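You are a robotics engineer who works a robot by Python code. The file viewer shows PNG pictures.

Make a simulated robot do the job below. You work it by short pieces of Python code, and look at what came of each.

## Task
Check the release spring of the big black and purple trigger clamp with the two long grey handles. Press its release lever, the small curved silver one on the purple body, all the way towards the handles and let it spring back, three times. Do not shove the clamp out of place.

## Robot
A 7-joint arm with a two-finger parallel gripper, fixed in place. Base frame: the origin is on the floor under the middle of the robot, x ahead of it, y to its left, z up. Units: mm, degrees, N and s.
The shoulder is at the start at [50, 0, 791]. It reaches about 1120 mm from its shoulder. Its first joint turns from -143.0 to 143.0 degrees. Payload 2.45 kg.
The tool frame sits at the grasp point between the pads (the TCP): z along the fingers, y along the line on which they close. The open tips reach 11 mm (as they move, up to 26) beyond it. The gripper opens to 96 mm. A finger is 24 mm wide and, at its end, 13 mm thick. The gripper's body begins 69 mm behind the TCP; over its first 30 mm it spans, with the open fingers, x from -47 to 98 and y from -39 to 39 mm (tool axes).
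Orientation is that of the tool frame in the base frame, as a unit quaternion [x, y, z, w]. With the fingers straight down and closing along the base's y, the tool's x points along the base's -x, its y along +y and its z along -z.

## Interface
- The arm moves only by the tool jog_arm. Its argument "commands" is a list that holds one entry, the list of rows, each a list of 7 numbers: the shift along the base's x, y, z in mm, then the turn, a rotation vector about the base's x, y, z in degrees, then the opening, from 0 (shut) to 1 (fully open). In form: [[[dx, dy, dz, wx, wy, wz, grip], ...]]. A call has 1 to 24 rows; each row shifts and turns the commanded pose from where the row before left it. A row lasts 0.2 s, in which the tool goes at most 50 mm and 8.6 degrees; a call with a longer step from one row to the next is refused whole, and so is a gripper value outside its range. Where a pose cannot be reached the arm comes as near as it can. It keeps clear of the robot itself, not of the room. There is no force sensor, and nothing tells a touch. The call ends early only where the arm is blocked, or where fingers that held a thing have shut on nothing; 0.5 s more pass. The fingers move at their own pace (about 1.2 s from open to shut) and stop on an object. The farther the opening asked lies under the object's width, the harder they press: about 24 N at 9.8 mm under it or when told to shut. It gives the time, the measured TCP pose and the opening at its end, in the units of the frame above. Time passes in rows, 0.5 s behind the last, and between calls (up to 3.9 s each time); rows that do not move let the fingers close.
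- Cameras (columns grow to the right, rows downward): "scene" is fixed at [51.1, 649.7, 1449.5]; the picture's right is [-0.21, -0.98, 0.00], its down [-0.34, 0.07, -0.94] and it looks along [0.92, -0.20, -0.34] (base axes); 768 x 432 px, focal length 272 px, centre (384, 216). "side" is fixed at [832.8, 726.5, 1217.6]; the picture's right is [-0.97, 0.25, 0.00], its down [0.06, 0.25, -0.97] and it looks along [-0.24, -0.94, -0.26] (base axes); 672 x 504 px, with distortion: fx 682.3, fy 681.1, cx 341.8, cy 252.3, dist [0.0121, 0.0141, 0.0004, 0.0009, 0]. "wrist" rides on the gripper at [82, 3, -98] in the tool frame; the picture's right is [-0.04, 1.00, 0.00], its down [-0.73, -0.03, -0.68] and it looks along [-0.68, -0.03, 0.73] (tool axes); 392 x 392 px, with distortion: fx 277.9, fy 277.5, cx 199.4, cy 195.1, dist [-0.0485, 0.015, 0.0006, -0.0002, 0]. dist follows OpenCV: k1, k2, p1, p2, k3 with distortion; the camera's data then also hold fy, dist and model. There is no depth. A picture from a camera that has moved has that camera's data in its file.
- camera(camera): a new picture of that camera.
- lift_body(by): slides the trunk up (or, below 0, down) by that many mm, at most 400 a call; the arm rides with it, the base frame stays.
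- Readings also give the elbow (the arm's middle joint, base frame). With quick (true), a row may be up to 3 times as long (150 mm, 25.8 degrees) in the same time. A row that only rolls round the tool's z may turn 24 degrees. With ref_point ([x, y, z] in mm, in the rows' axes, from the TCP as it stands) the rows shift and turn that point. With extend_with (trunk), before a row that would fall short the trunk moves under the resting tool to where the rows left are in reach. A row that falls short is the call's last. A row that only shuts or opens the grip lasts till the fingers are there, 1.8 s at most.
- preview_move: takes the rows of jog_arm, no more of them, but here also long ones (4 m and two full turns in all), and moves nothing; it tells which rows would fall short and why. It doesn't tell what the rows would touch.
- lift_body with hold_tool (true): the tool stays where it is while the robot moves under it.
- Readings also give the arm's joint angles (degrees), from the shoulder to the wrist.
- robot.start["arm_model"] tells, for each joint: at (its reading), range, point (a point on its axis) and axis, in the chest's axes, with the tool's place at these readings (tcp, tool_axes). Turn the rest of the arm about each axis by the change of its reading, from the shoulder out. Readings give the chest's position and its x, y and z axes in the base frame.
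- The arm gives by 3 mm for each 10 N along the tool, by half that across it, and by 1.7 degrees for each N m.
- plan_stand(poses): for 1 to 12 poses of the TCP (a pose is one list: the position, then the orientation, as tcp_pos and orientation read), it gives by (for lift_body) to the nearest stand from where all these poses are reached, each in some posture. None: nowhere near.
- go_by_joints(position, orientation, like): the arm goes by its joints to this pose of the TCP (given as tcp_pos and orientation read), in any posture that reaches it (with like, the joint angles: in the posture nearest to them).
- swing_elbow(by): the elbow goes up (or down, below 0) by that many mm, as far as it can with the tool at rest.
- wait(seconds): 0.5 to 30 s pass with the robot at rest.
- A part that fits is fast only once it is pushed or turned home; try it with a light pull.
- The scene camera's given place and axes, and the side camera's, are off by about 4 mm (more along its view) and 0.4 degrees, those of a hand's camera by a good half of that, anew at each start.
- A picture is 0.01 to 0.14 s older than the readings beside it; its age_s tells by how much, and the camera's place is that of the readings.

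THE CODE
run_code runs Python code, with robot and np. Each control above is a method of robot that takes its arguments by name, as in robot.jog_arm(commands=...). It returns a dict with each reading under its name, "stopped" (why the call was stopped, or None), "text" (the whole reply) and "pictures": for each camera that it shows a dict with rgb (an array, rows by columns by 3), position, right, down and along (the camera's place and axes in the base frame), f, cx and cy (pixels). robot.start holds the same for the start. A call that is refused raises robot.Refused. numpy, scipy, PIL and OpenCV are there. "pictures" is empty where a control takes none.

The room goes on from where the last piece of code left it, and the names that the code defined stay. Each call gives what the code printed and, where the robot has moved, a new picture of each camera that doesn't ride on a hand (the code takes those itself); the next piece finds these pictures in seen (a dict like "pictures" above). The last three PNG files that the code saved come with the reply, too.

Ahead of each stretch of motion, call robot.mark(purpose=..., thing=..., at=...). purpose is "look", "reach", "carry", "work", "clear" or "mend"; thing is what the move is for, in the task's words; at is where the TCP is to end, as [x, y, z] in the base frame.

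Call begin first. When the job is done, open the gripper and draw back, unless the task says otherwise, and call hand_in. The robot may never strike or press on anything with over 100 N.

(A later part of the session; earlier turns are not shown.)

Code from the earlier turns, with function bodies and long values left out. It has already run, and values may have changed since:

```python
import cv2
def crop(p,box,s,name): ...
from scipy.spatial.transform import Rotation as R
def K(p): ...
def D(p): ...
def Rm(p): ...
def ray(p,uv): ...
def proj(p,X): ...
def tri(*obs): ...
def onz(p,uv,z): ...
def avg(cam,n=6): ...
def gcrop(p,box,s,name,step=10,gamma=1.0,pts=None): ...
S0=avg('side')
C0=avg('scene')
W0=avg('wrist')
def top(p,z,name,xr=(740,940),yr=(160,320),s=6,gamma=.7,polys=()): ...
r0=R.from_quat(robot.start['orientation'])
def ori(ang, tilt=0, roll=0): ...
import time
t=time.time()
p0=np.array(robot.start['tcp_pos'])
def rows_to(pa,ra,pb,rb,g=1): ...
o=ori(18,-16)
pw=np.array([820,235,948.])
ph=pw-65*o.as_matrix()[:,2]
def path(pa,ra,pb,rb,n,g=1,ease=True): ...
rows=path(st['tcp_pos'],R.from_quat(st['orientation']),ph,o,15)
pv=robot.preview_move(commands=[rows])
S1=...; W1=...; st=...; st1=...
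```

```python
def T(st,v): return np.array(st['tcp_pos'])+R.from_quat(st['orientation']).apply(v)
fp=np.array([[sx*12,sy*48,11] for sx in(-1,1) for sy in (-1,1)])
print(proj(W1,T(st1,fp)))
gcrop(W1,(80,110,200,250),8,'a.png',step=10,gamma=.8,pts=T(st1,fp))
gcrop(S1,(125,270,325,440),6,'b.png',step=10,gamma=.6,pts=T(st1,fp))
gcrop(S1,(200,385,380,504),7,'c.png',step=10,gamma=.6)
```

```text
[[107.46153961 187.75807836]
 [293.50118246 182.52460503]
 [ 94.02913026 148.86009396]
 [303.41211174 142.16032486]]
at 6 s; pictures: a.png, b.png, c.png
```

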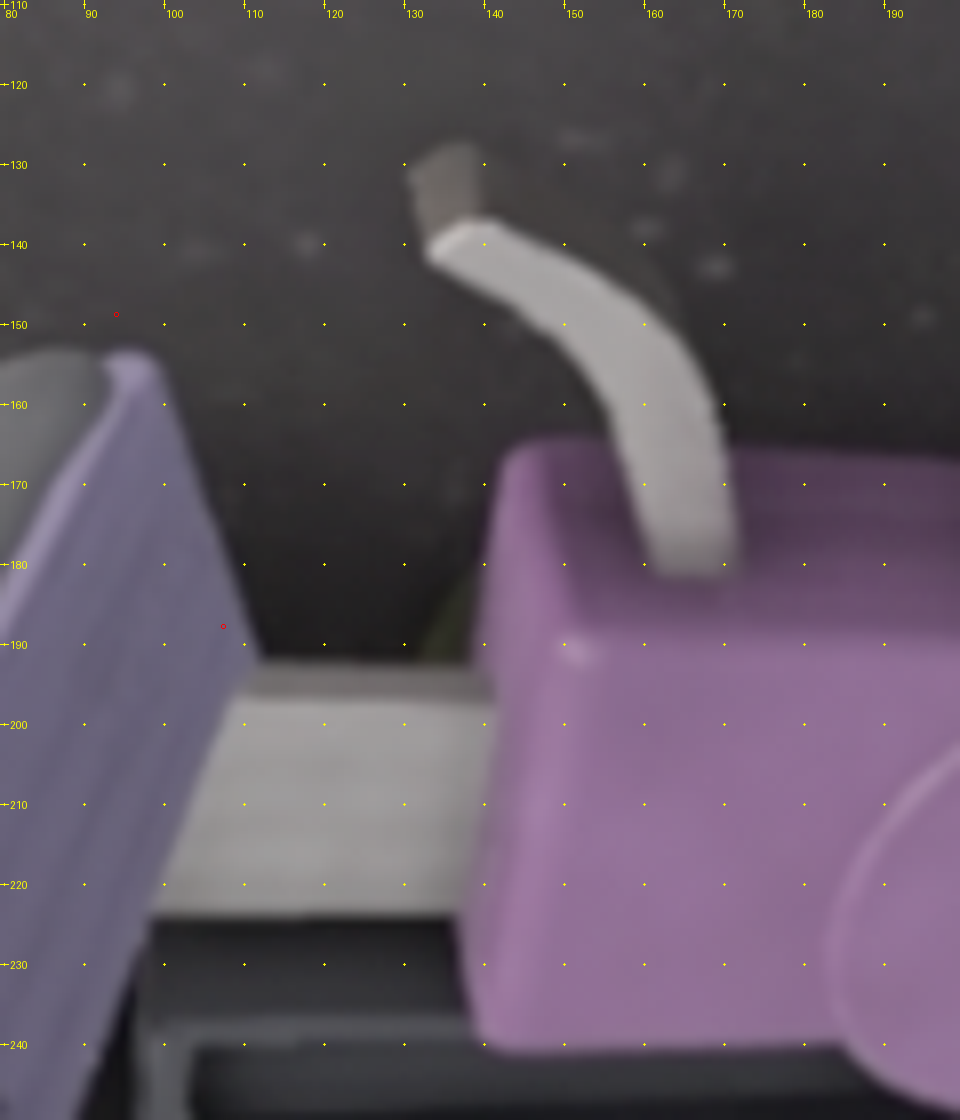

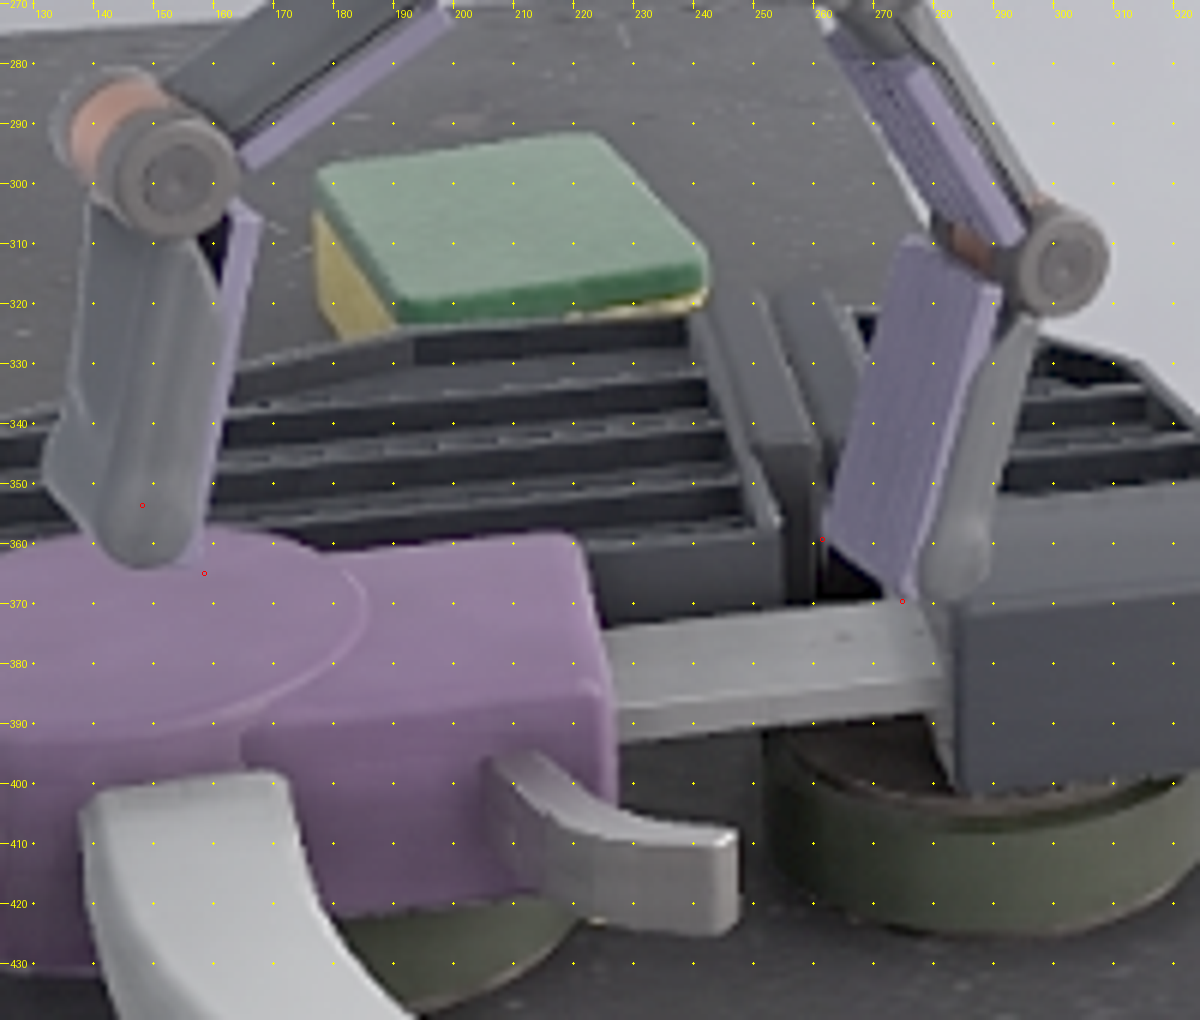

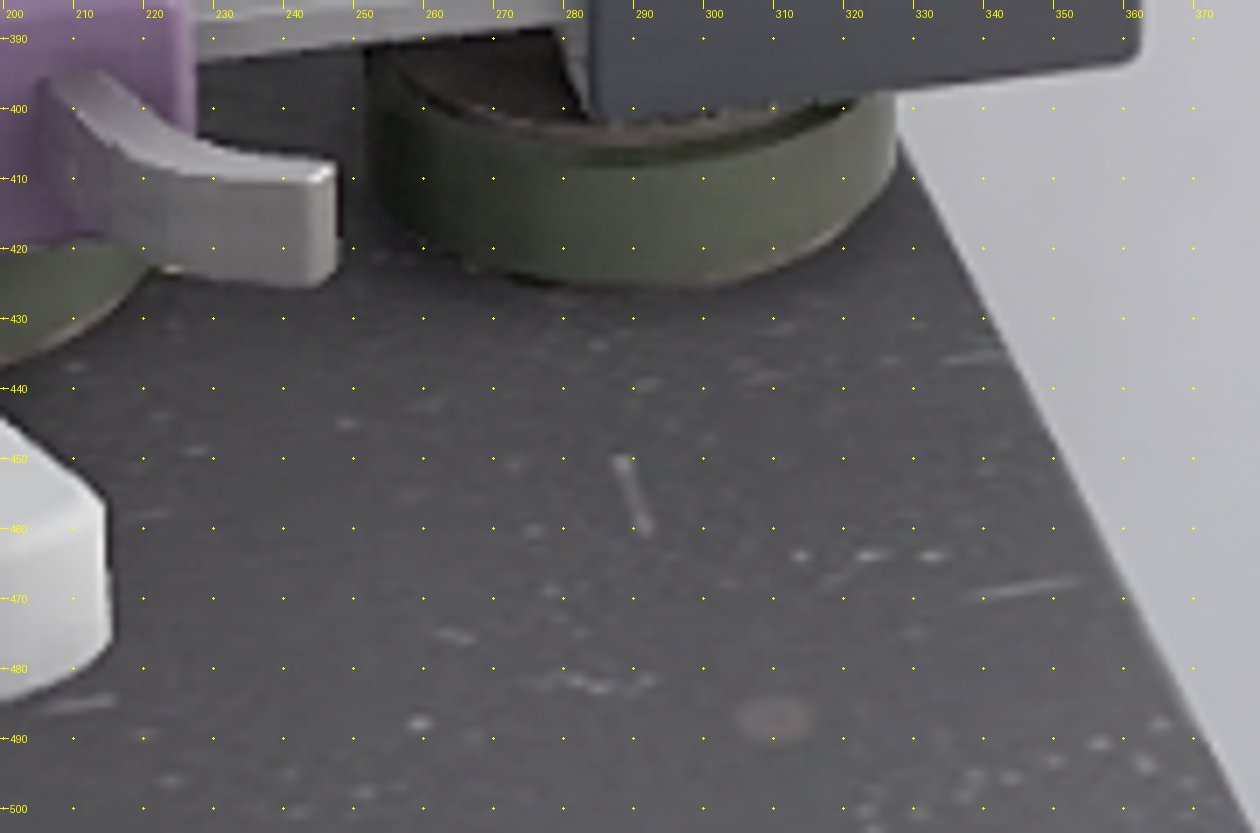

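```python
from scipy.optimize import least_squares
def corr(p,e):
    q=dict(p);M=Rm(p);q['position']=np.array(p['position'])+M.T@e[:3]
    M2=R.from_rotvec(e[3:],degrees=True).as_matrix()@M
    q['right'],q['down'],q['along']=M2;return q
pts={
'bf+':dict(S=(223.3,384.3),C=(468.8,264),W0=(320.7,246.5),W1=(151.5,191)),
'bf-':dict(S=(220,358.5),C=(483,263),W0=(292,247),W1=(139.5,240.5)),
'br+':dict(S=(67,400),C=(453.5,248),W0=(306,284.5),W1=(296,195)),
'br-':dict(S=(73,372.5),C=(465.5,246.8),W0=(279.5,284.5),W1=(272,236.5)),
'tipTa':dict(S=(247.3,407.8),W1=(132.7,141.7)),
'tipTb':dict(S=(243.3,410),W1=(139,137.2)),
'tipBa':dict(S=(247.5,423),W1=(130.3,131.5)),
'tipBb':dict(S=(243.5,425.5),W1=(137.5,127.2)),
'rootf':dict(S=(214,394.8),W1=(161,181.3)),
'rootb':dict(S=(206,396),W1=(171.5,181.5)),
'h1f':dict(S=(170.5,398),W1=(206,183)),
'h1b':dict(S=(141,401.5),W1=(239.5,183)),
'h2f':dict(S=(109,401.5),W1=(261,188.5)),
'h2b':dict(S=(78,404.3),W1=(289,189.3)),
'spot':dict(S=(310.3,487.2),W1=(64.7,27.7)),
'dot':dict(S=(259.5,487.8),W1=(127.3,55.6)),
'scr1':dict(S=(288.3,450.5),W1=(76,116)),
'scr2':dict(S=(292,460.5),W1=(76,94.5)),
'd2':dict(S=(313.8,464),W1=(49,76.6)),
'd3':dict(S=(332.7,464),W1=(22.5,66.6)),
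'l1':dict(S=(211,485.2),W1=(175,83.8)),
'head':dict(S=(362.5,364),C=(493.5,285.5)),
'cab':dict(S=(259,267),C=(624.5,278),W0=(0,187)),
}
names=list(pts)
base=dict(S=S0,C=C0,W0=W0,W1=W1)
X0=np.array([tri(*[(base[c],np.array(uv)) for c,uv in pts[n].items()])[0] for n in names])
fw=np.array([(112,192),(294.5,186),(98,153),(305.5,147)]) # wrist px of pad tip corners
fs={0:(261.5,359),2:(274.7,369),3:(157.5,363.5)}
def cams(x): return dict(S=corr(S0,x[:6]),C=corr(C0,x[6:12]),W0=corr(W0,x[12:18]),W1=corr(W1,x[12:18]))
def res(x):
    c=cams(x);X=x[21:].reshape(-1,3);r=[]
    for n,Xi in zip(names,X):
        for k,uv in pts[n].items(): r+=list((proj(c[k],Xi)[0]-uv)/.8)
    f=np.array([[sx*(12+x[18]),sy*(48+x[19]),11+x[20]] for sx in(-1,1) for sy in (-1,1)])
    r+=list((proj(c['W1'],T(st1,f))-fw).ravel()/1.)
    for i,uv in fs.items(): r+=list((proj(c['S'],T(st1,f[i]))[0]-uv)/.8)
    r+=list(x[:21]/np.array([3,3,5,.3,.3,.3]*2+[1.7,1.7,2.5,.2,.2,.2]+[1,.5,.7]))
    return np.array(r)
sol=least_squares(res,np.r_[np.zeros(21),X0.ravel()],loss='soft_l1');E=sol.x
print(E[:21].round(2),np.sqrt(np.mean(sol.fun**2)))
for n,Xi in zip(names,E[21:].reshape(-1,3)):print(n,Xi.round(1))
```

```text
[-0.97 -1.01  0.52  0.19 -0.13  0.1   2.22  2.    0.51  0.39 -0.1   0.01
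 -1.34 -1.76 -2.76  0.05  0.01  0.1   0.13  0.29 -0.07] 0.43821229306830256
bf+ [796.2 180.8 956.9]
bf- [794.4 129.6 958.2]
br+ [921.2 182.8 959.1]
br- [922.7 129.1 958.8]
tipTa [779.9 213.8 949.1]
tipTb [783.4 217.6 949.4]
tipBa [779.9 213.3 934.9]
tipBb [783.9 217.4 935.4]
rootf [804.2 183.  948.6]
rootb [811.4 183.9 949.1]
h1f [839.6 184.  950.1]
h1b [864.3 189.3 953.9]
h2f [889.  182.7 952.7]
h2b [912.7 187.  956.4]
spot [737.5 260.5 898.1]
dot [776.5 251.4 898.2]
scr1 [744.4 202.1 897.5]
scr2 [744.3 218.7 897.7]
d2 [727.5 228.6 897.8]
d3 [712.2 232.5 897.7]
l1 [813.3 238.2 898.2]
head [668.7 170.8 956.8]
cab [ 689.1 -375.5  895.8]
at 6 s; pictures: none, as the robot has not moved
```

```python
cS=lambda p:corr(p,E[:6]); cW=lambda p:corr(p,E[12:18])
top(cW(W1),949,'a.png',xr=(740,930),yr=(160,310),gamma=1)
top(cS(S1),949,'b.png',xr=(740,930),yr=(160,310),gamma=1);
```

```text
at 6 s; pictures: a.png, b.png
```

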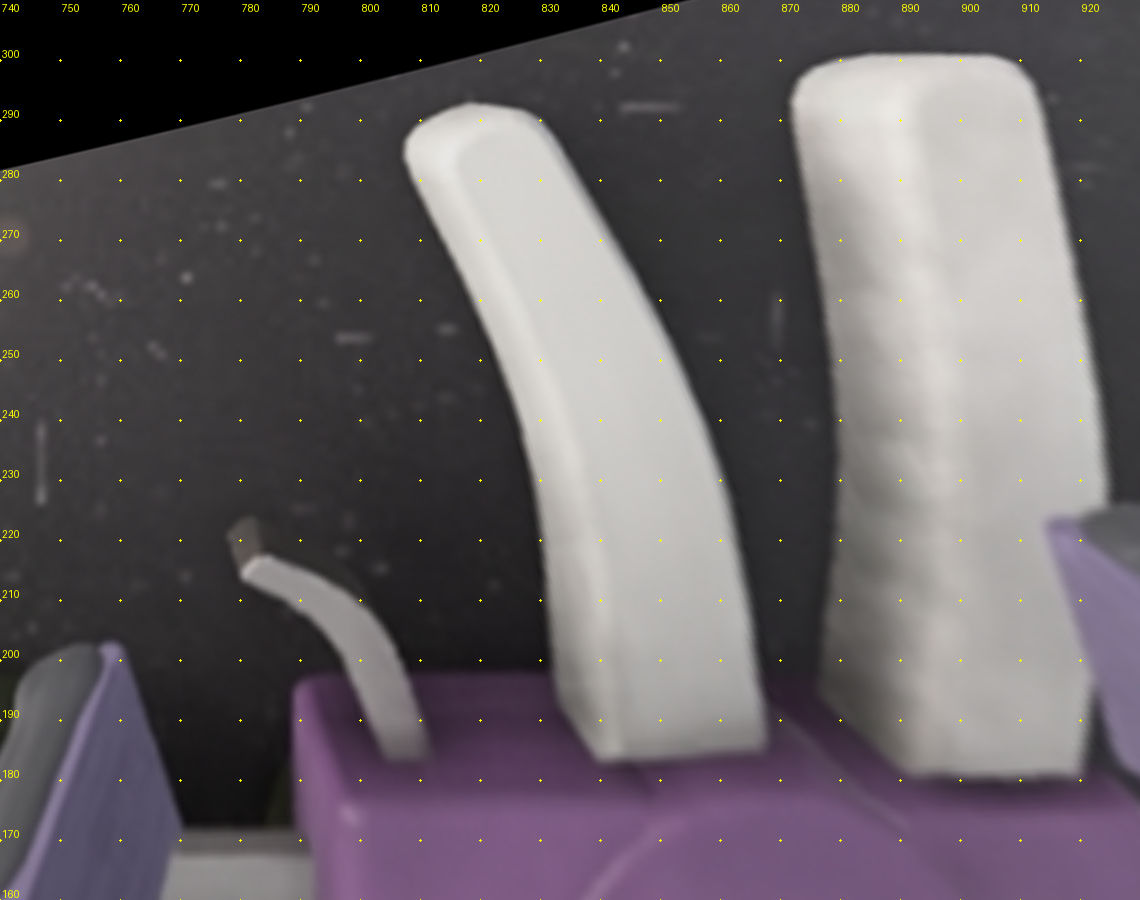

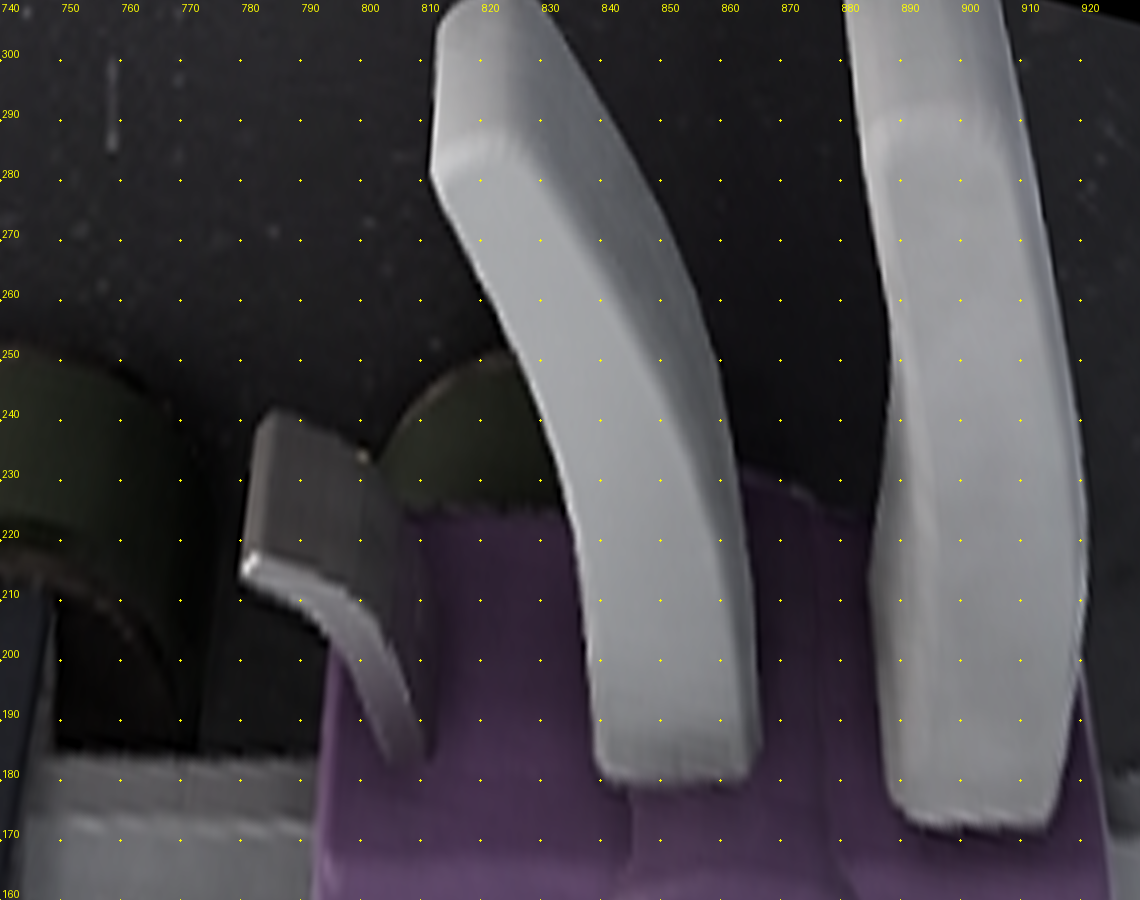

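```python
gcrop(S1,(125,230,325,380),6,'a.png',step=10,gamma=.6)
def tool(st,X): return R.from_quat(st['orientation']).inv().apply(np.array(X)-st['tcp_pos'])
for n,s,w in [('kn+',(154.3,299.5),(381,222.5)),('kn-',(301.5,313),(27,229.5))]:
    X,e=tri((cS(S1),np.array(s)),(cW(W1),np.array(w)));print(n,tool(st1,X).round(1),e)
def onx(p,st,uv,x):
    o_,d=ray(p,uv);r=R.from_quat(st['orientation']).inv();o_=r.apply(o_-st['tcp_pos']);d=r.apply(d);return (o_+d*(x-o_[0])/d[0]).round(1)
for uv in [(381,222.5),(27,229.5),(107,331),(297,328)]: print(onx(cW(W1),st1,uv,14),onx(cW(W1),st1,uv,16))
for uv in [(154.3,299.5),(301.5,313)]: print(onx(cS(S1),st1,uv,14),onx(cS(S1),st1,uv,16))
```

```text
kn+ [ 12.4  61.  -36.2] [array([-0.1, -0.2]), array([-0.4, -0.5])]
kn- [ 13.4 -60.1 -36.8] [array([0.1, 0. ]), array([0.2, 0. ])]
[ 14.   59.8 -37.8] [ 16.   58.1 -39.5]
[ 14.  -59.6 -37.3] [ 16.  -57.9 -39.1]
[ 14.  -23.3 -71.1] [ 16.  -22.5 -71.9]
[ 14.   23.6 -70.9] [ 16.   23.  -71.7]
[ 14.   61.5 -36.4] [ 16.   62.2 -36.9]
[ 14.  -59.6 -37. ] [ 16.  -58.3 -37.5]
at 6 s; pictures: a.png
```

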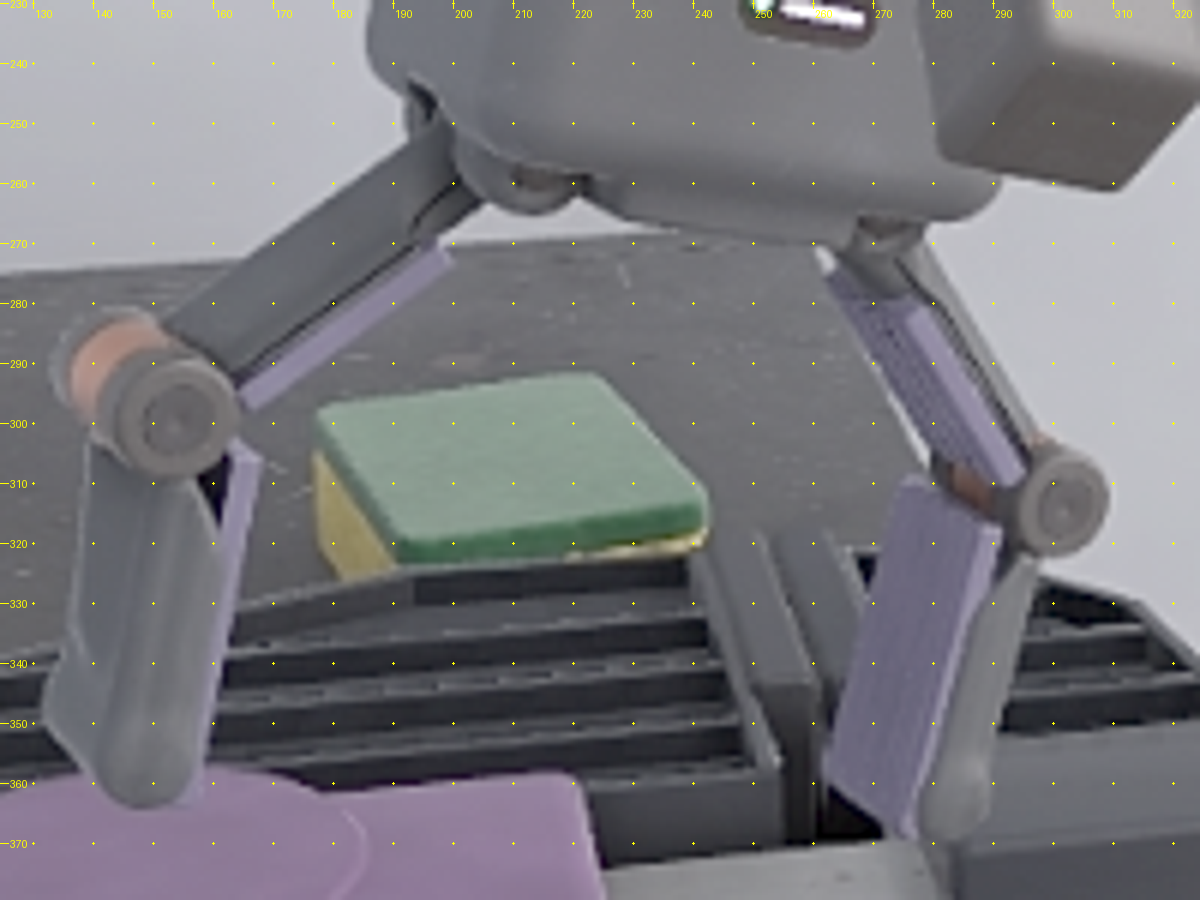

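```python
def tipz(w): return 11+np.sqrt(51.3**2-(36.8-(96-w)/2)**2)-np.sqrt(51.3**2-36.8**2)
H=np.array([856.6,239.5,950.])
def pose(w,gap,head=20,tilt=-16):
    r=ori(head,tilt);return H-r.apply([0,w/2-gap,tipz(w)-8]),r
cp,cr=np.array(st['tcp_pos']),o
pb,rb=pose(92,5)
rows=path(cp,cr,pb,rb,8,g=92/96)
pv=robot.preview_move(commands=[rows]);print(pv['text'],pb)
assert 'every row' in pv['text']
robot.mark(purpose='reach',thing='release lever of the trigger clamp',at=[float(x) for x in pb])
st=robot.jog_arm(commands=[rows]);print(st['text']);cp,cr=pb,rb
W2=avg('wrist');S2=avg('side');st2=st
key=np.array([H,[779.9,213.6,949],[779.9,213.6,935],[796.2,180.8,956.9]])
gcrop(cW(W2),(0,0,392,392),3,'a.png',step=20,gamma=.8,pts=key)
gcrop(cS(S2),(80,330,300,500),5,'b.png',step=10,gamma=.7,pts=key)
```

```text
every row is in reach [818.28294704 225.55373326 943.45718921]
time_s: 8.4
tcp_pos: [816.9, 224.6, 942.2]
orientation: [0.567, 0.812, 0.113, 0.078]
opening: 92.0
joint angles: [-2.9, 27.6, -8.8, -0.6, 2.1, 27.8, 90.5]
elbow: [531.5, 117.0, 1195.2]
joints allow a turn about the tool's z of: [90.0, -260.0]
trunk travel left (down, up): [-616.0, 24.0]
chest position: [-0.3, -0.4, 1039.5]
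chest axes: [[1.0, 0.0, -0.0001], [0.0, 1.0, -0.0001], [0.0001, 0.0001, 1.0]]
at 8 s; pictures: scene, side, a.png, b.png
```

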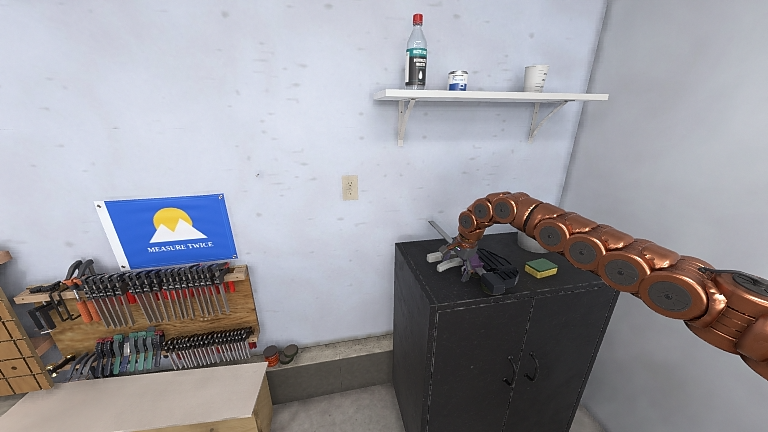

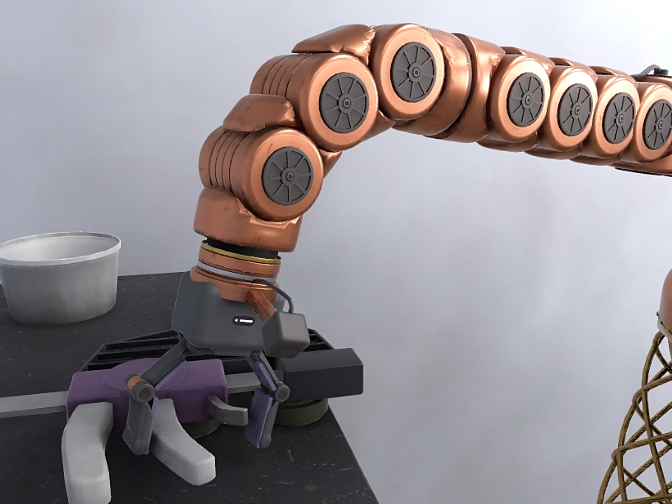

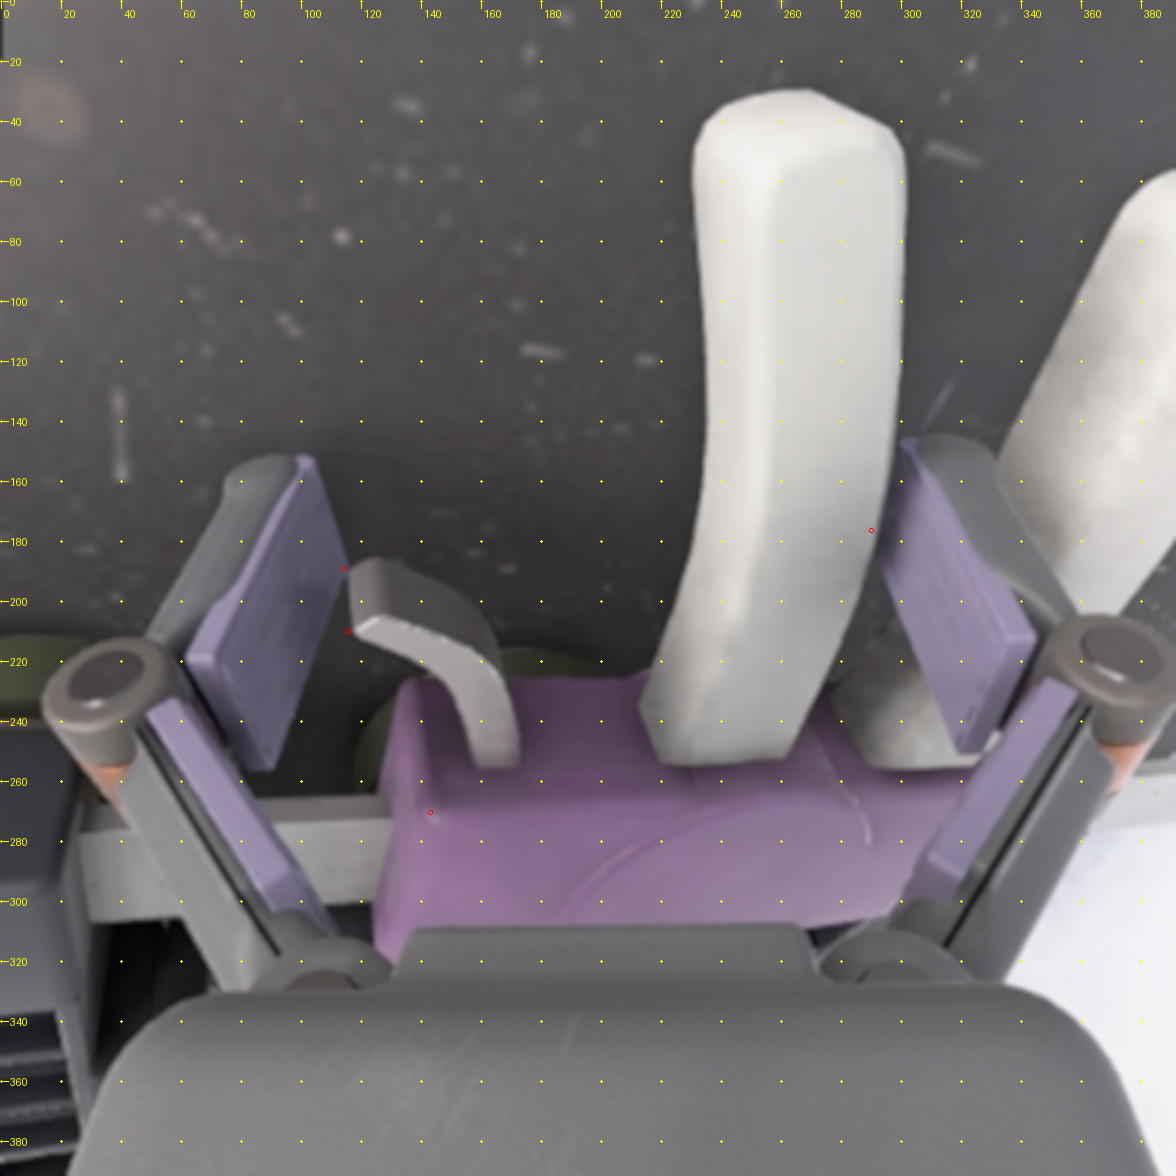

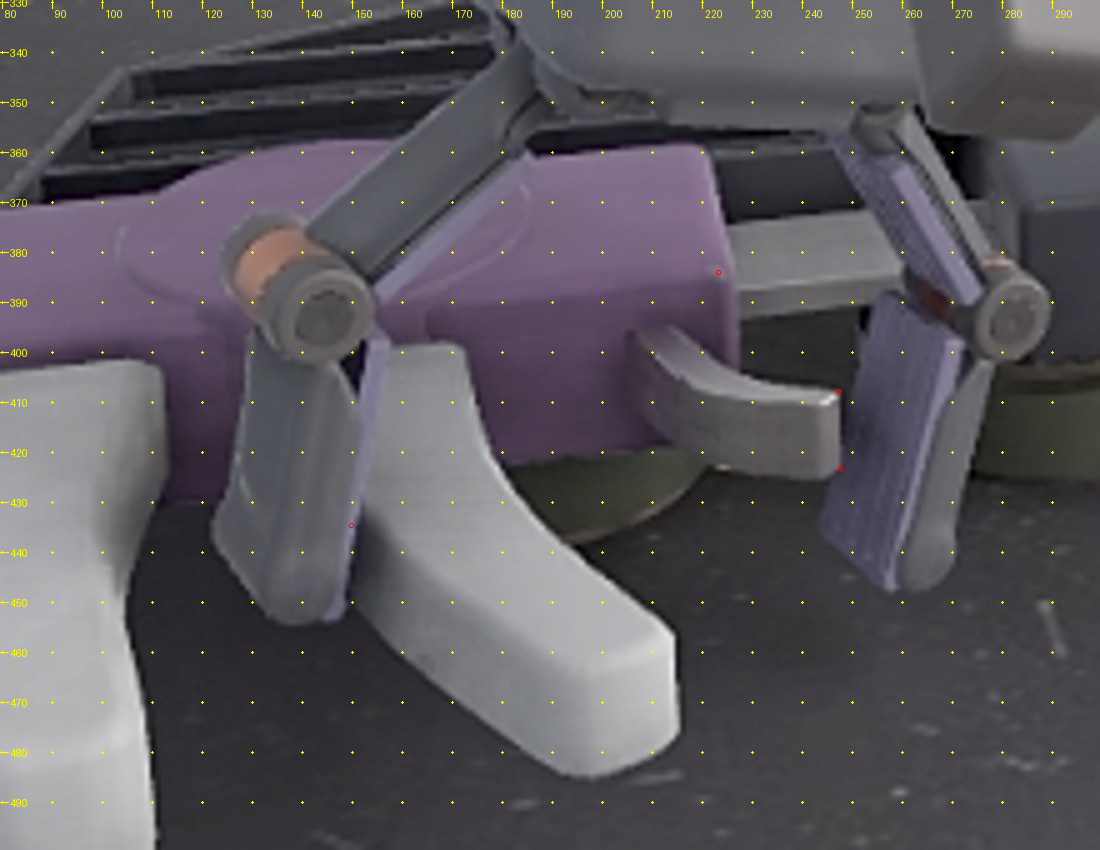

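```python
H=H+1.0*rb.apply([0,1,0])
cp=np.array(st['tcp_pos'])
def tilt_of(w):
    w=min(w,82);return -np.degrees(np.arcsin(15/np.hypot(w,8))+np.arctan(8/w))
def run(seq):
    # seq: (pos, rot, asked opening)
    global cp,cr,st
    rows=[];p,r=cp,cr
    for q,s,g in seq:
        rows.append([float(x) for x in rows_to(p,r,q,s,g/96)]);p,r=q,s
    st=robot.jog_arm(commands=[rows]);cp,cr=p,r
    print(st['stopped'],'t',st['time_s'],'tcp',st['tcp_pos'],'aim',cp.round(1),'open',st['opening'],'rot err',(R.from_quat(st['orientation'])*cr.inv()).as_rotvec(degrees=True).round(2))
lev0=[(804.2,183),(801,191),(797,200),(792,207),(780,213.6),(783.5,217.5),(795,213),(802,207),(807.5,198),(811.5,184)]
han0=[(839,184),(866,185),(864,210),(860.5,230),(852.5,250),(843,270),(833,287)]
log=[]
def look():
    W=avg('wrist',4);S=avg('side',4);log.append((st,W,S))
    top(cW(W),949,'a.png',xr=(750,900),yr=(170,300),gamma=.9,polys=[lev0,han0])
    gcrop(cS(S),(50,330,380,504),4,'b.png',step=20,gamma=.7,pts=key)
    g=lambda p:cv2.cvtColor(p['rgb'],cv2.COLOR_RGB2GRAY).astype('f4')
    for n,(x0,y0,x1,y1) in dict(head=(335,340,372,402),rearhandle=(55,455,116,500),bodyrear=(50,362,95,420),fronthandle=(175,455,222,492)).items():
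        M=np.eye(2,3,dtype='f4')
        try:
            cv2.findTransformECC(g(S2)[y0:y1,x0:x1],g(S)[y0:y1,x0:x1],M,cv2.MOTION_TRANSLATION,(3,100,1e-5),None,3);print(' ',n,M[:,2].round(2),end='')
        except Exception as e: print(n,'fail')
    print()
seq=[]
for w,gap in zip([88.9,85.8,82.7,79.6,76.5,73.4],[1.4,.9,.5,.5,.5,.5]):
    seq.append(pose(w,gap,20,tilt_of(w))+(w,))
robot.mark(purpose='work',thing='release lever of the trigger clamp',at=[float(x) for x in seq[-1][0]])
run(seq);look()
```

```text
None t 10.0 tcp [820.8, 227.9, 949.3] aim [821.7 226.8 950.3] open 75.4 rot err [-0.34  0.28  0.08]
  head [-0.02 -0.1 ]  rearhandle [-0.51 -0.29]  bodyrear [-0.15 -0.05]  fronthandle [-0.5  -0.25]
at 10 s; pictures: scene, side, a.png, b.png
```

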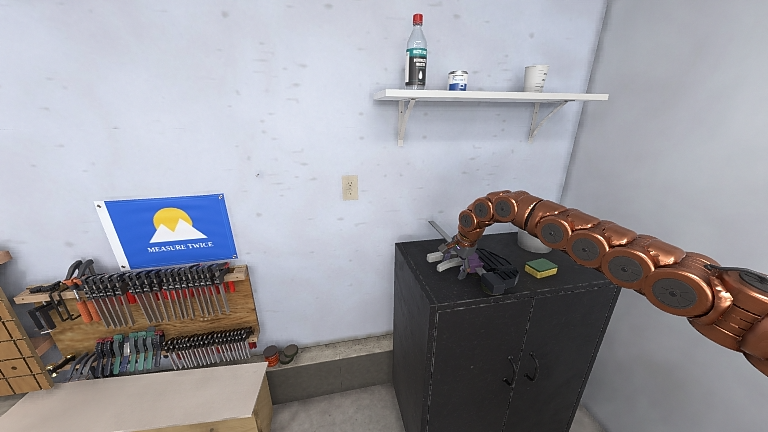

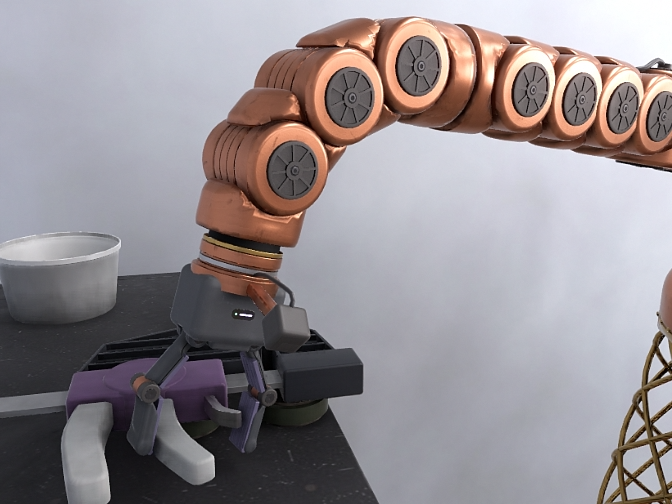

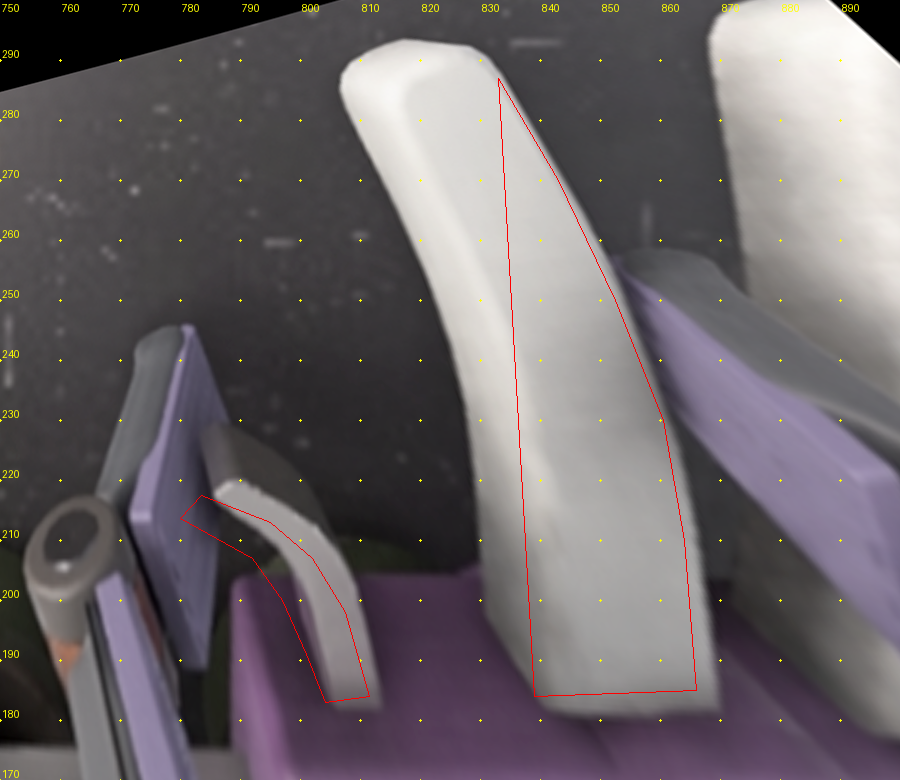

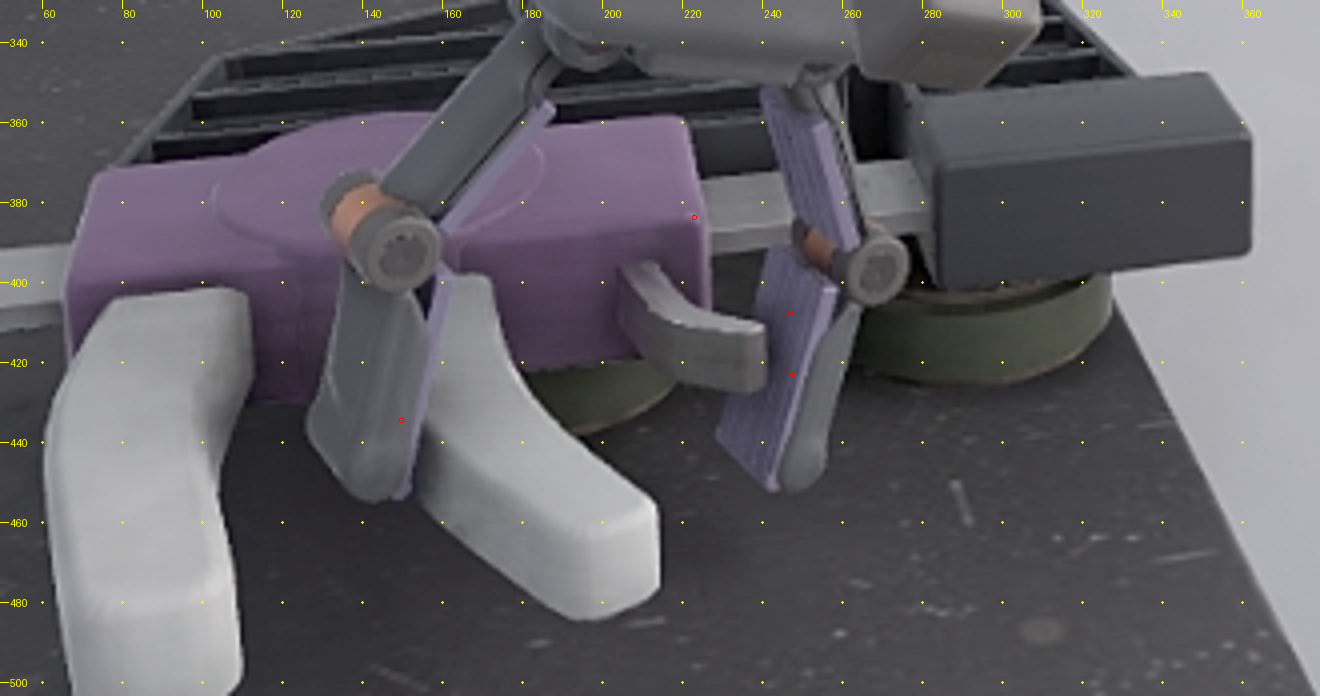

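```python
seq=[pose(w,0,h,tilt_of(w))+(g,) for w,g,h in [(72.7,70.3,19.2),(70,67.2,18.6),(67.4,64.1,18.3)]]
robot.mark(purpose='work',thing='release lever of the trigger clamp',at=[float(x) for x in seq[-1][0]])
run(seq);look()
```

```text
None t 11.0 tcp [821.9, 228.1, 952.4] aim [823.1 228.5 951.6] open 70.4 rot err [-0.45  0.32  0.3 ]
  head [-0.08 -0.34]  rearhandle [-0.8  -1.45]  bodyrear [-0.35 -0.32]  fronthandle [-0.74 -1.33]
at 11 s; pictures: scene, side, a.png, b.png
```

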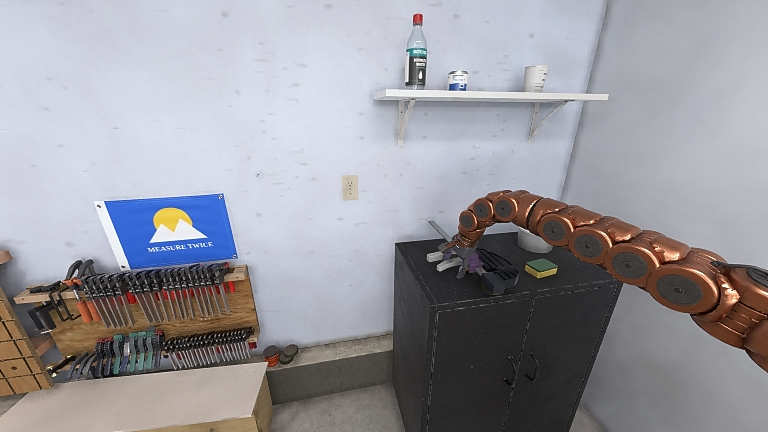

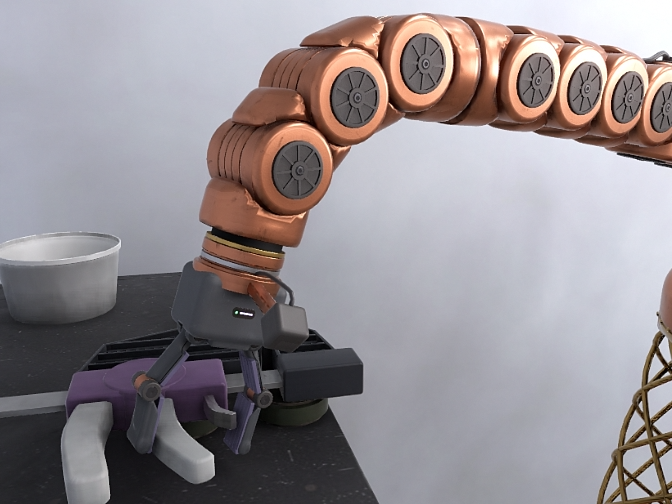

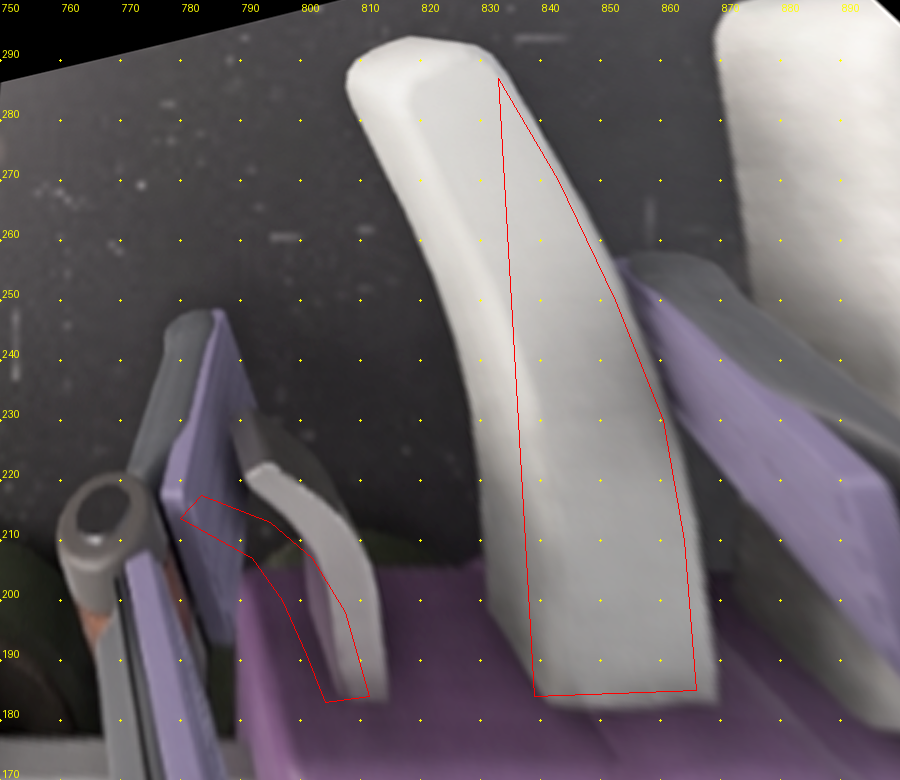

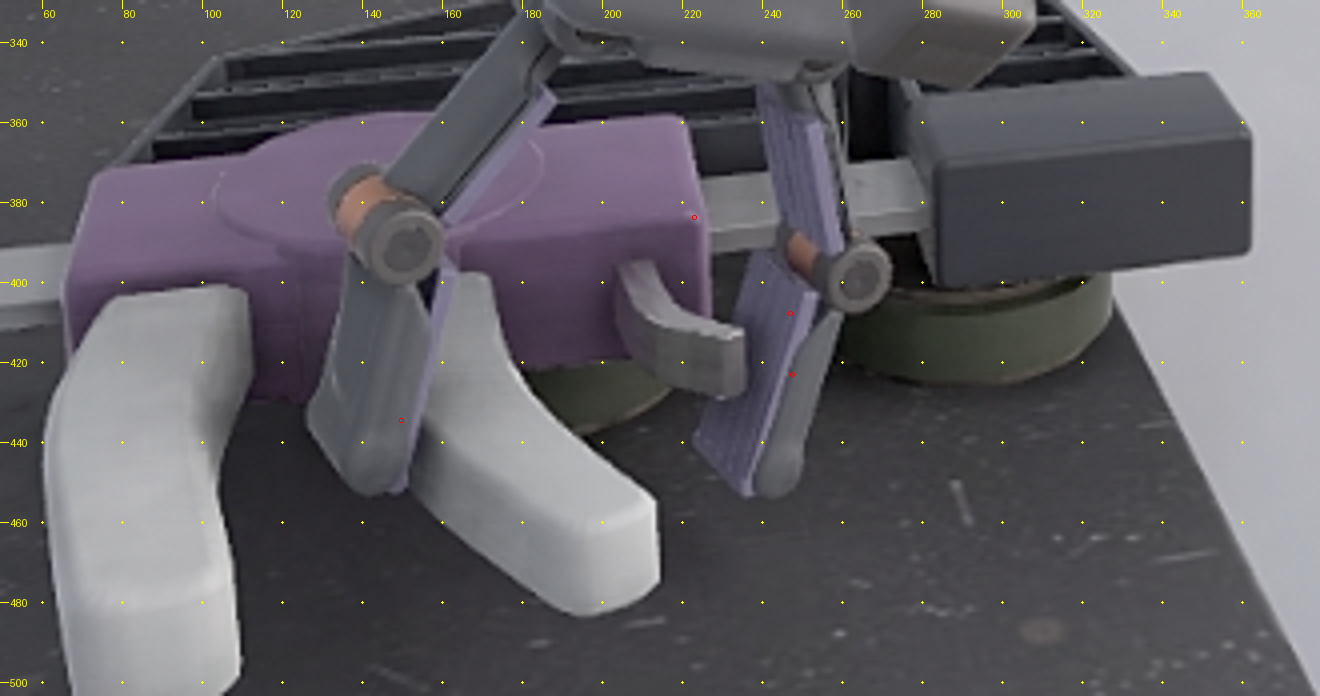

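```python
run([(cp,cr,58)]);look()
```

```text
None t 11.6 tcp [822.0, 228.2, 952.6] aim [823.1 228.5 951.6] open 70.5 rot err [-0.27  0.19  0.32]
  head [-0.02 -0.3 ]  rearhandle [-1.11 -1.42]  bodyrear [-0.55 -0.3 ]  fronthandle [-0.99 -1.31]
at 12 s; pictures: scene, side, a.png, b.png
```

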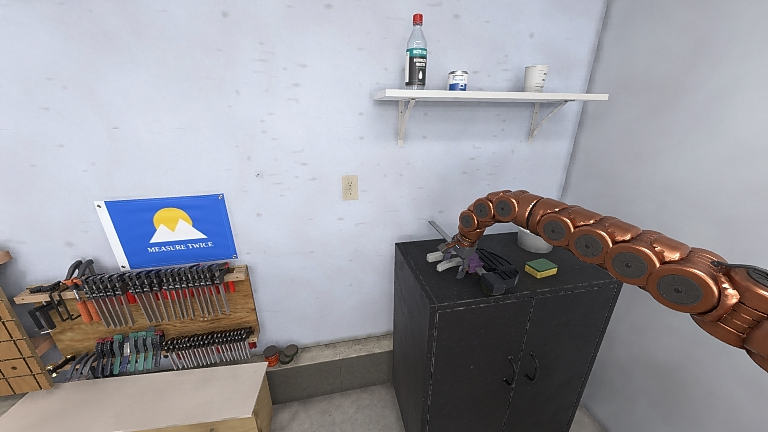

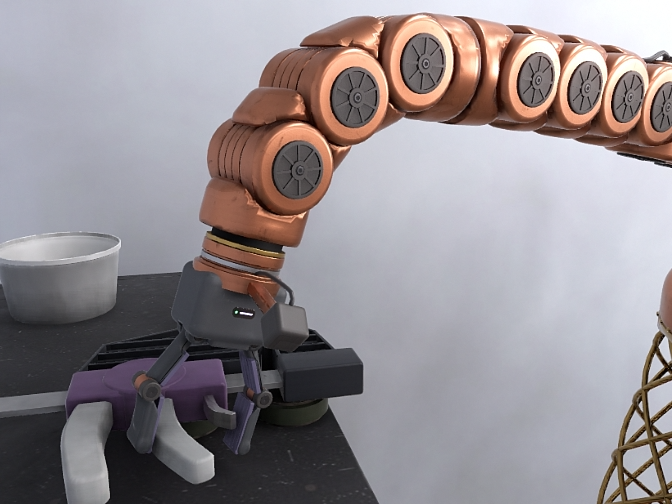

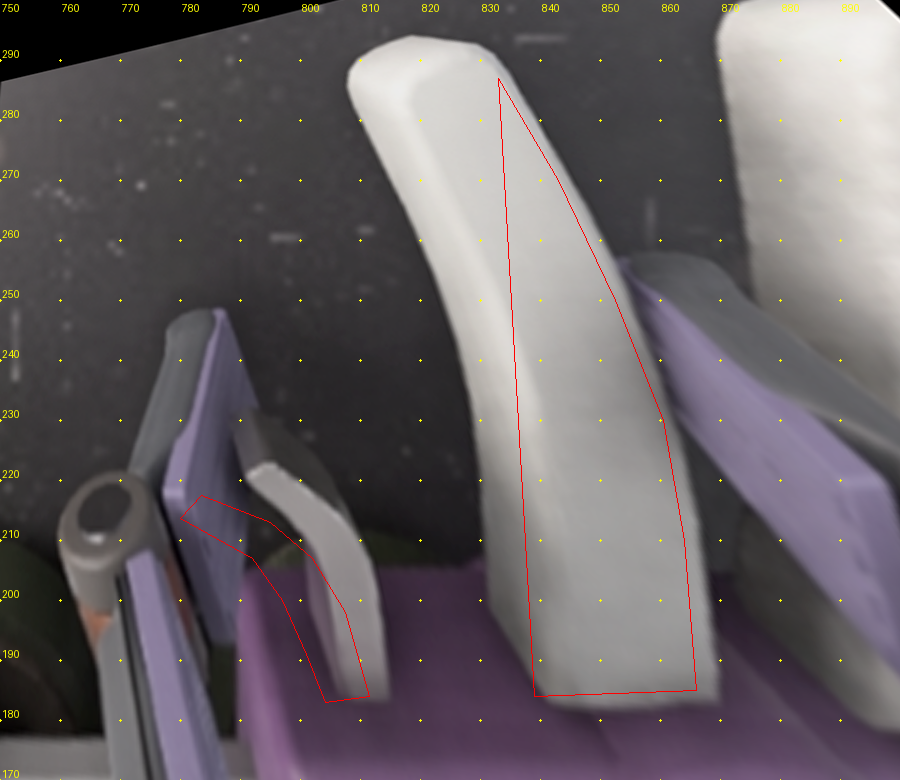

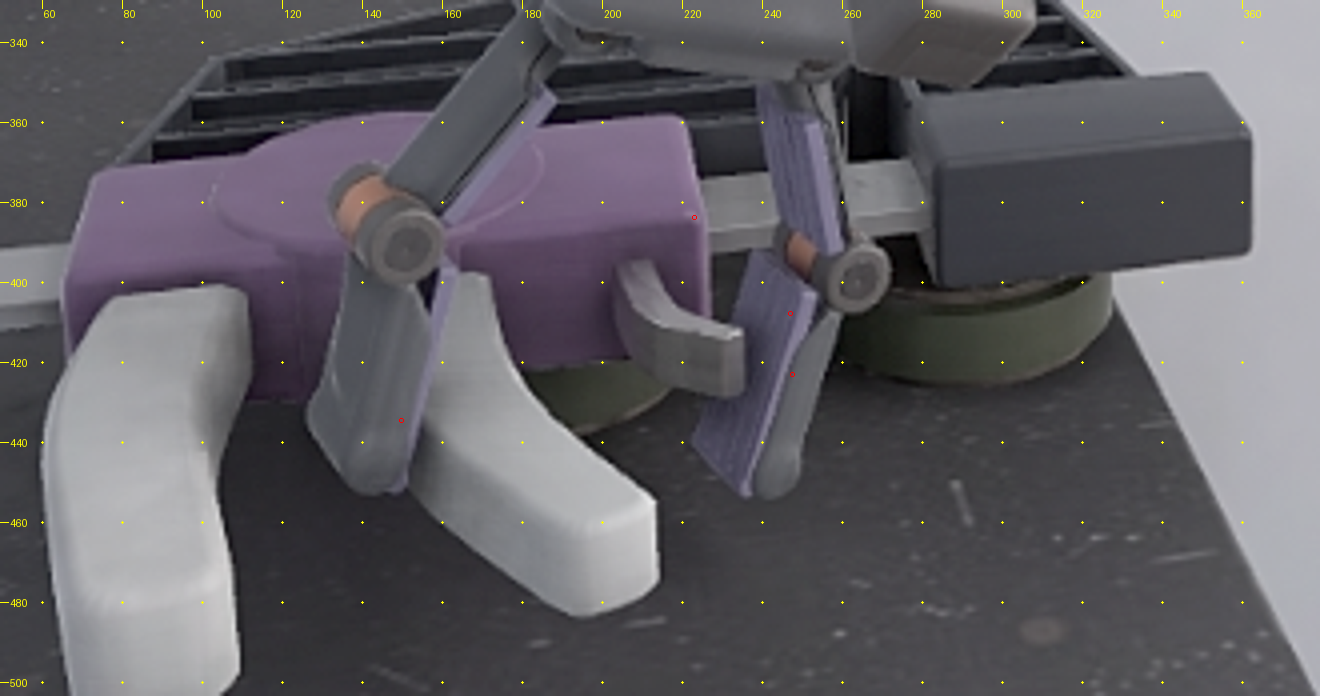

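```python
rel=[pose(w,gap,h,tilt_of(w))+(g,) for w,gap,g,h in [(70.5,0,68.5,18.6),(75,0,73.5,19.2),(79.5,0,78.5,19.8),(84,.7,83.5,20),(88,2,88,20)]]
robot.mark(purpose='work',thing='release lever of the trigger clamp',at=[float(x) for x in rel[-1][0]])
run(rel);look()
```

```text
None t 12.9 tcp [817.7, 225.4, 945.1] aim [817.8 225.4 945.1] open 88.6 rot err [-0.12 -0.06  0.13]
  head [0.08 0.43]  rearhandle [-1.25  0.36]  bodyrear [-0.52  0.15]  fronthandle [-1.14  0.58]
at 13 s; pictures: scene, side, a.png, b.png
```

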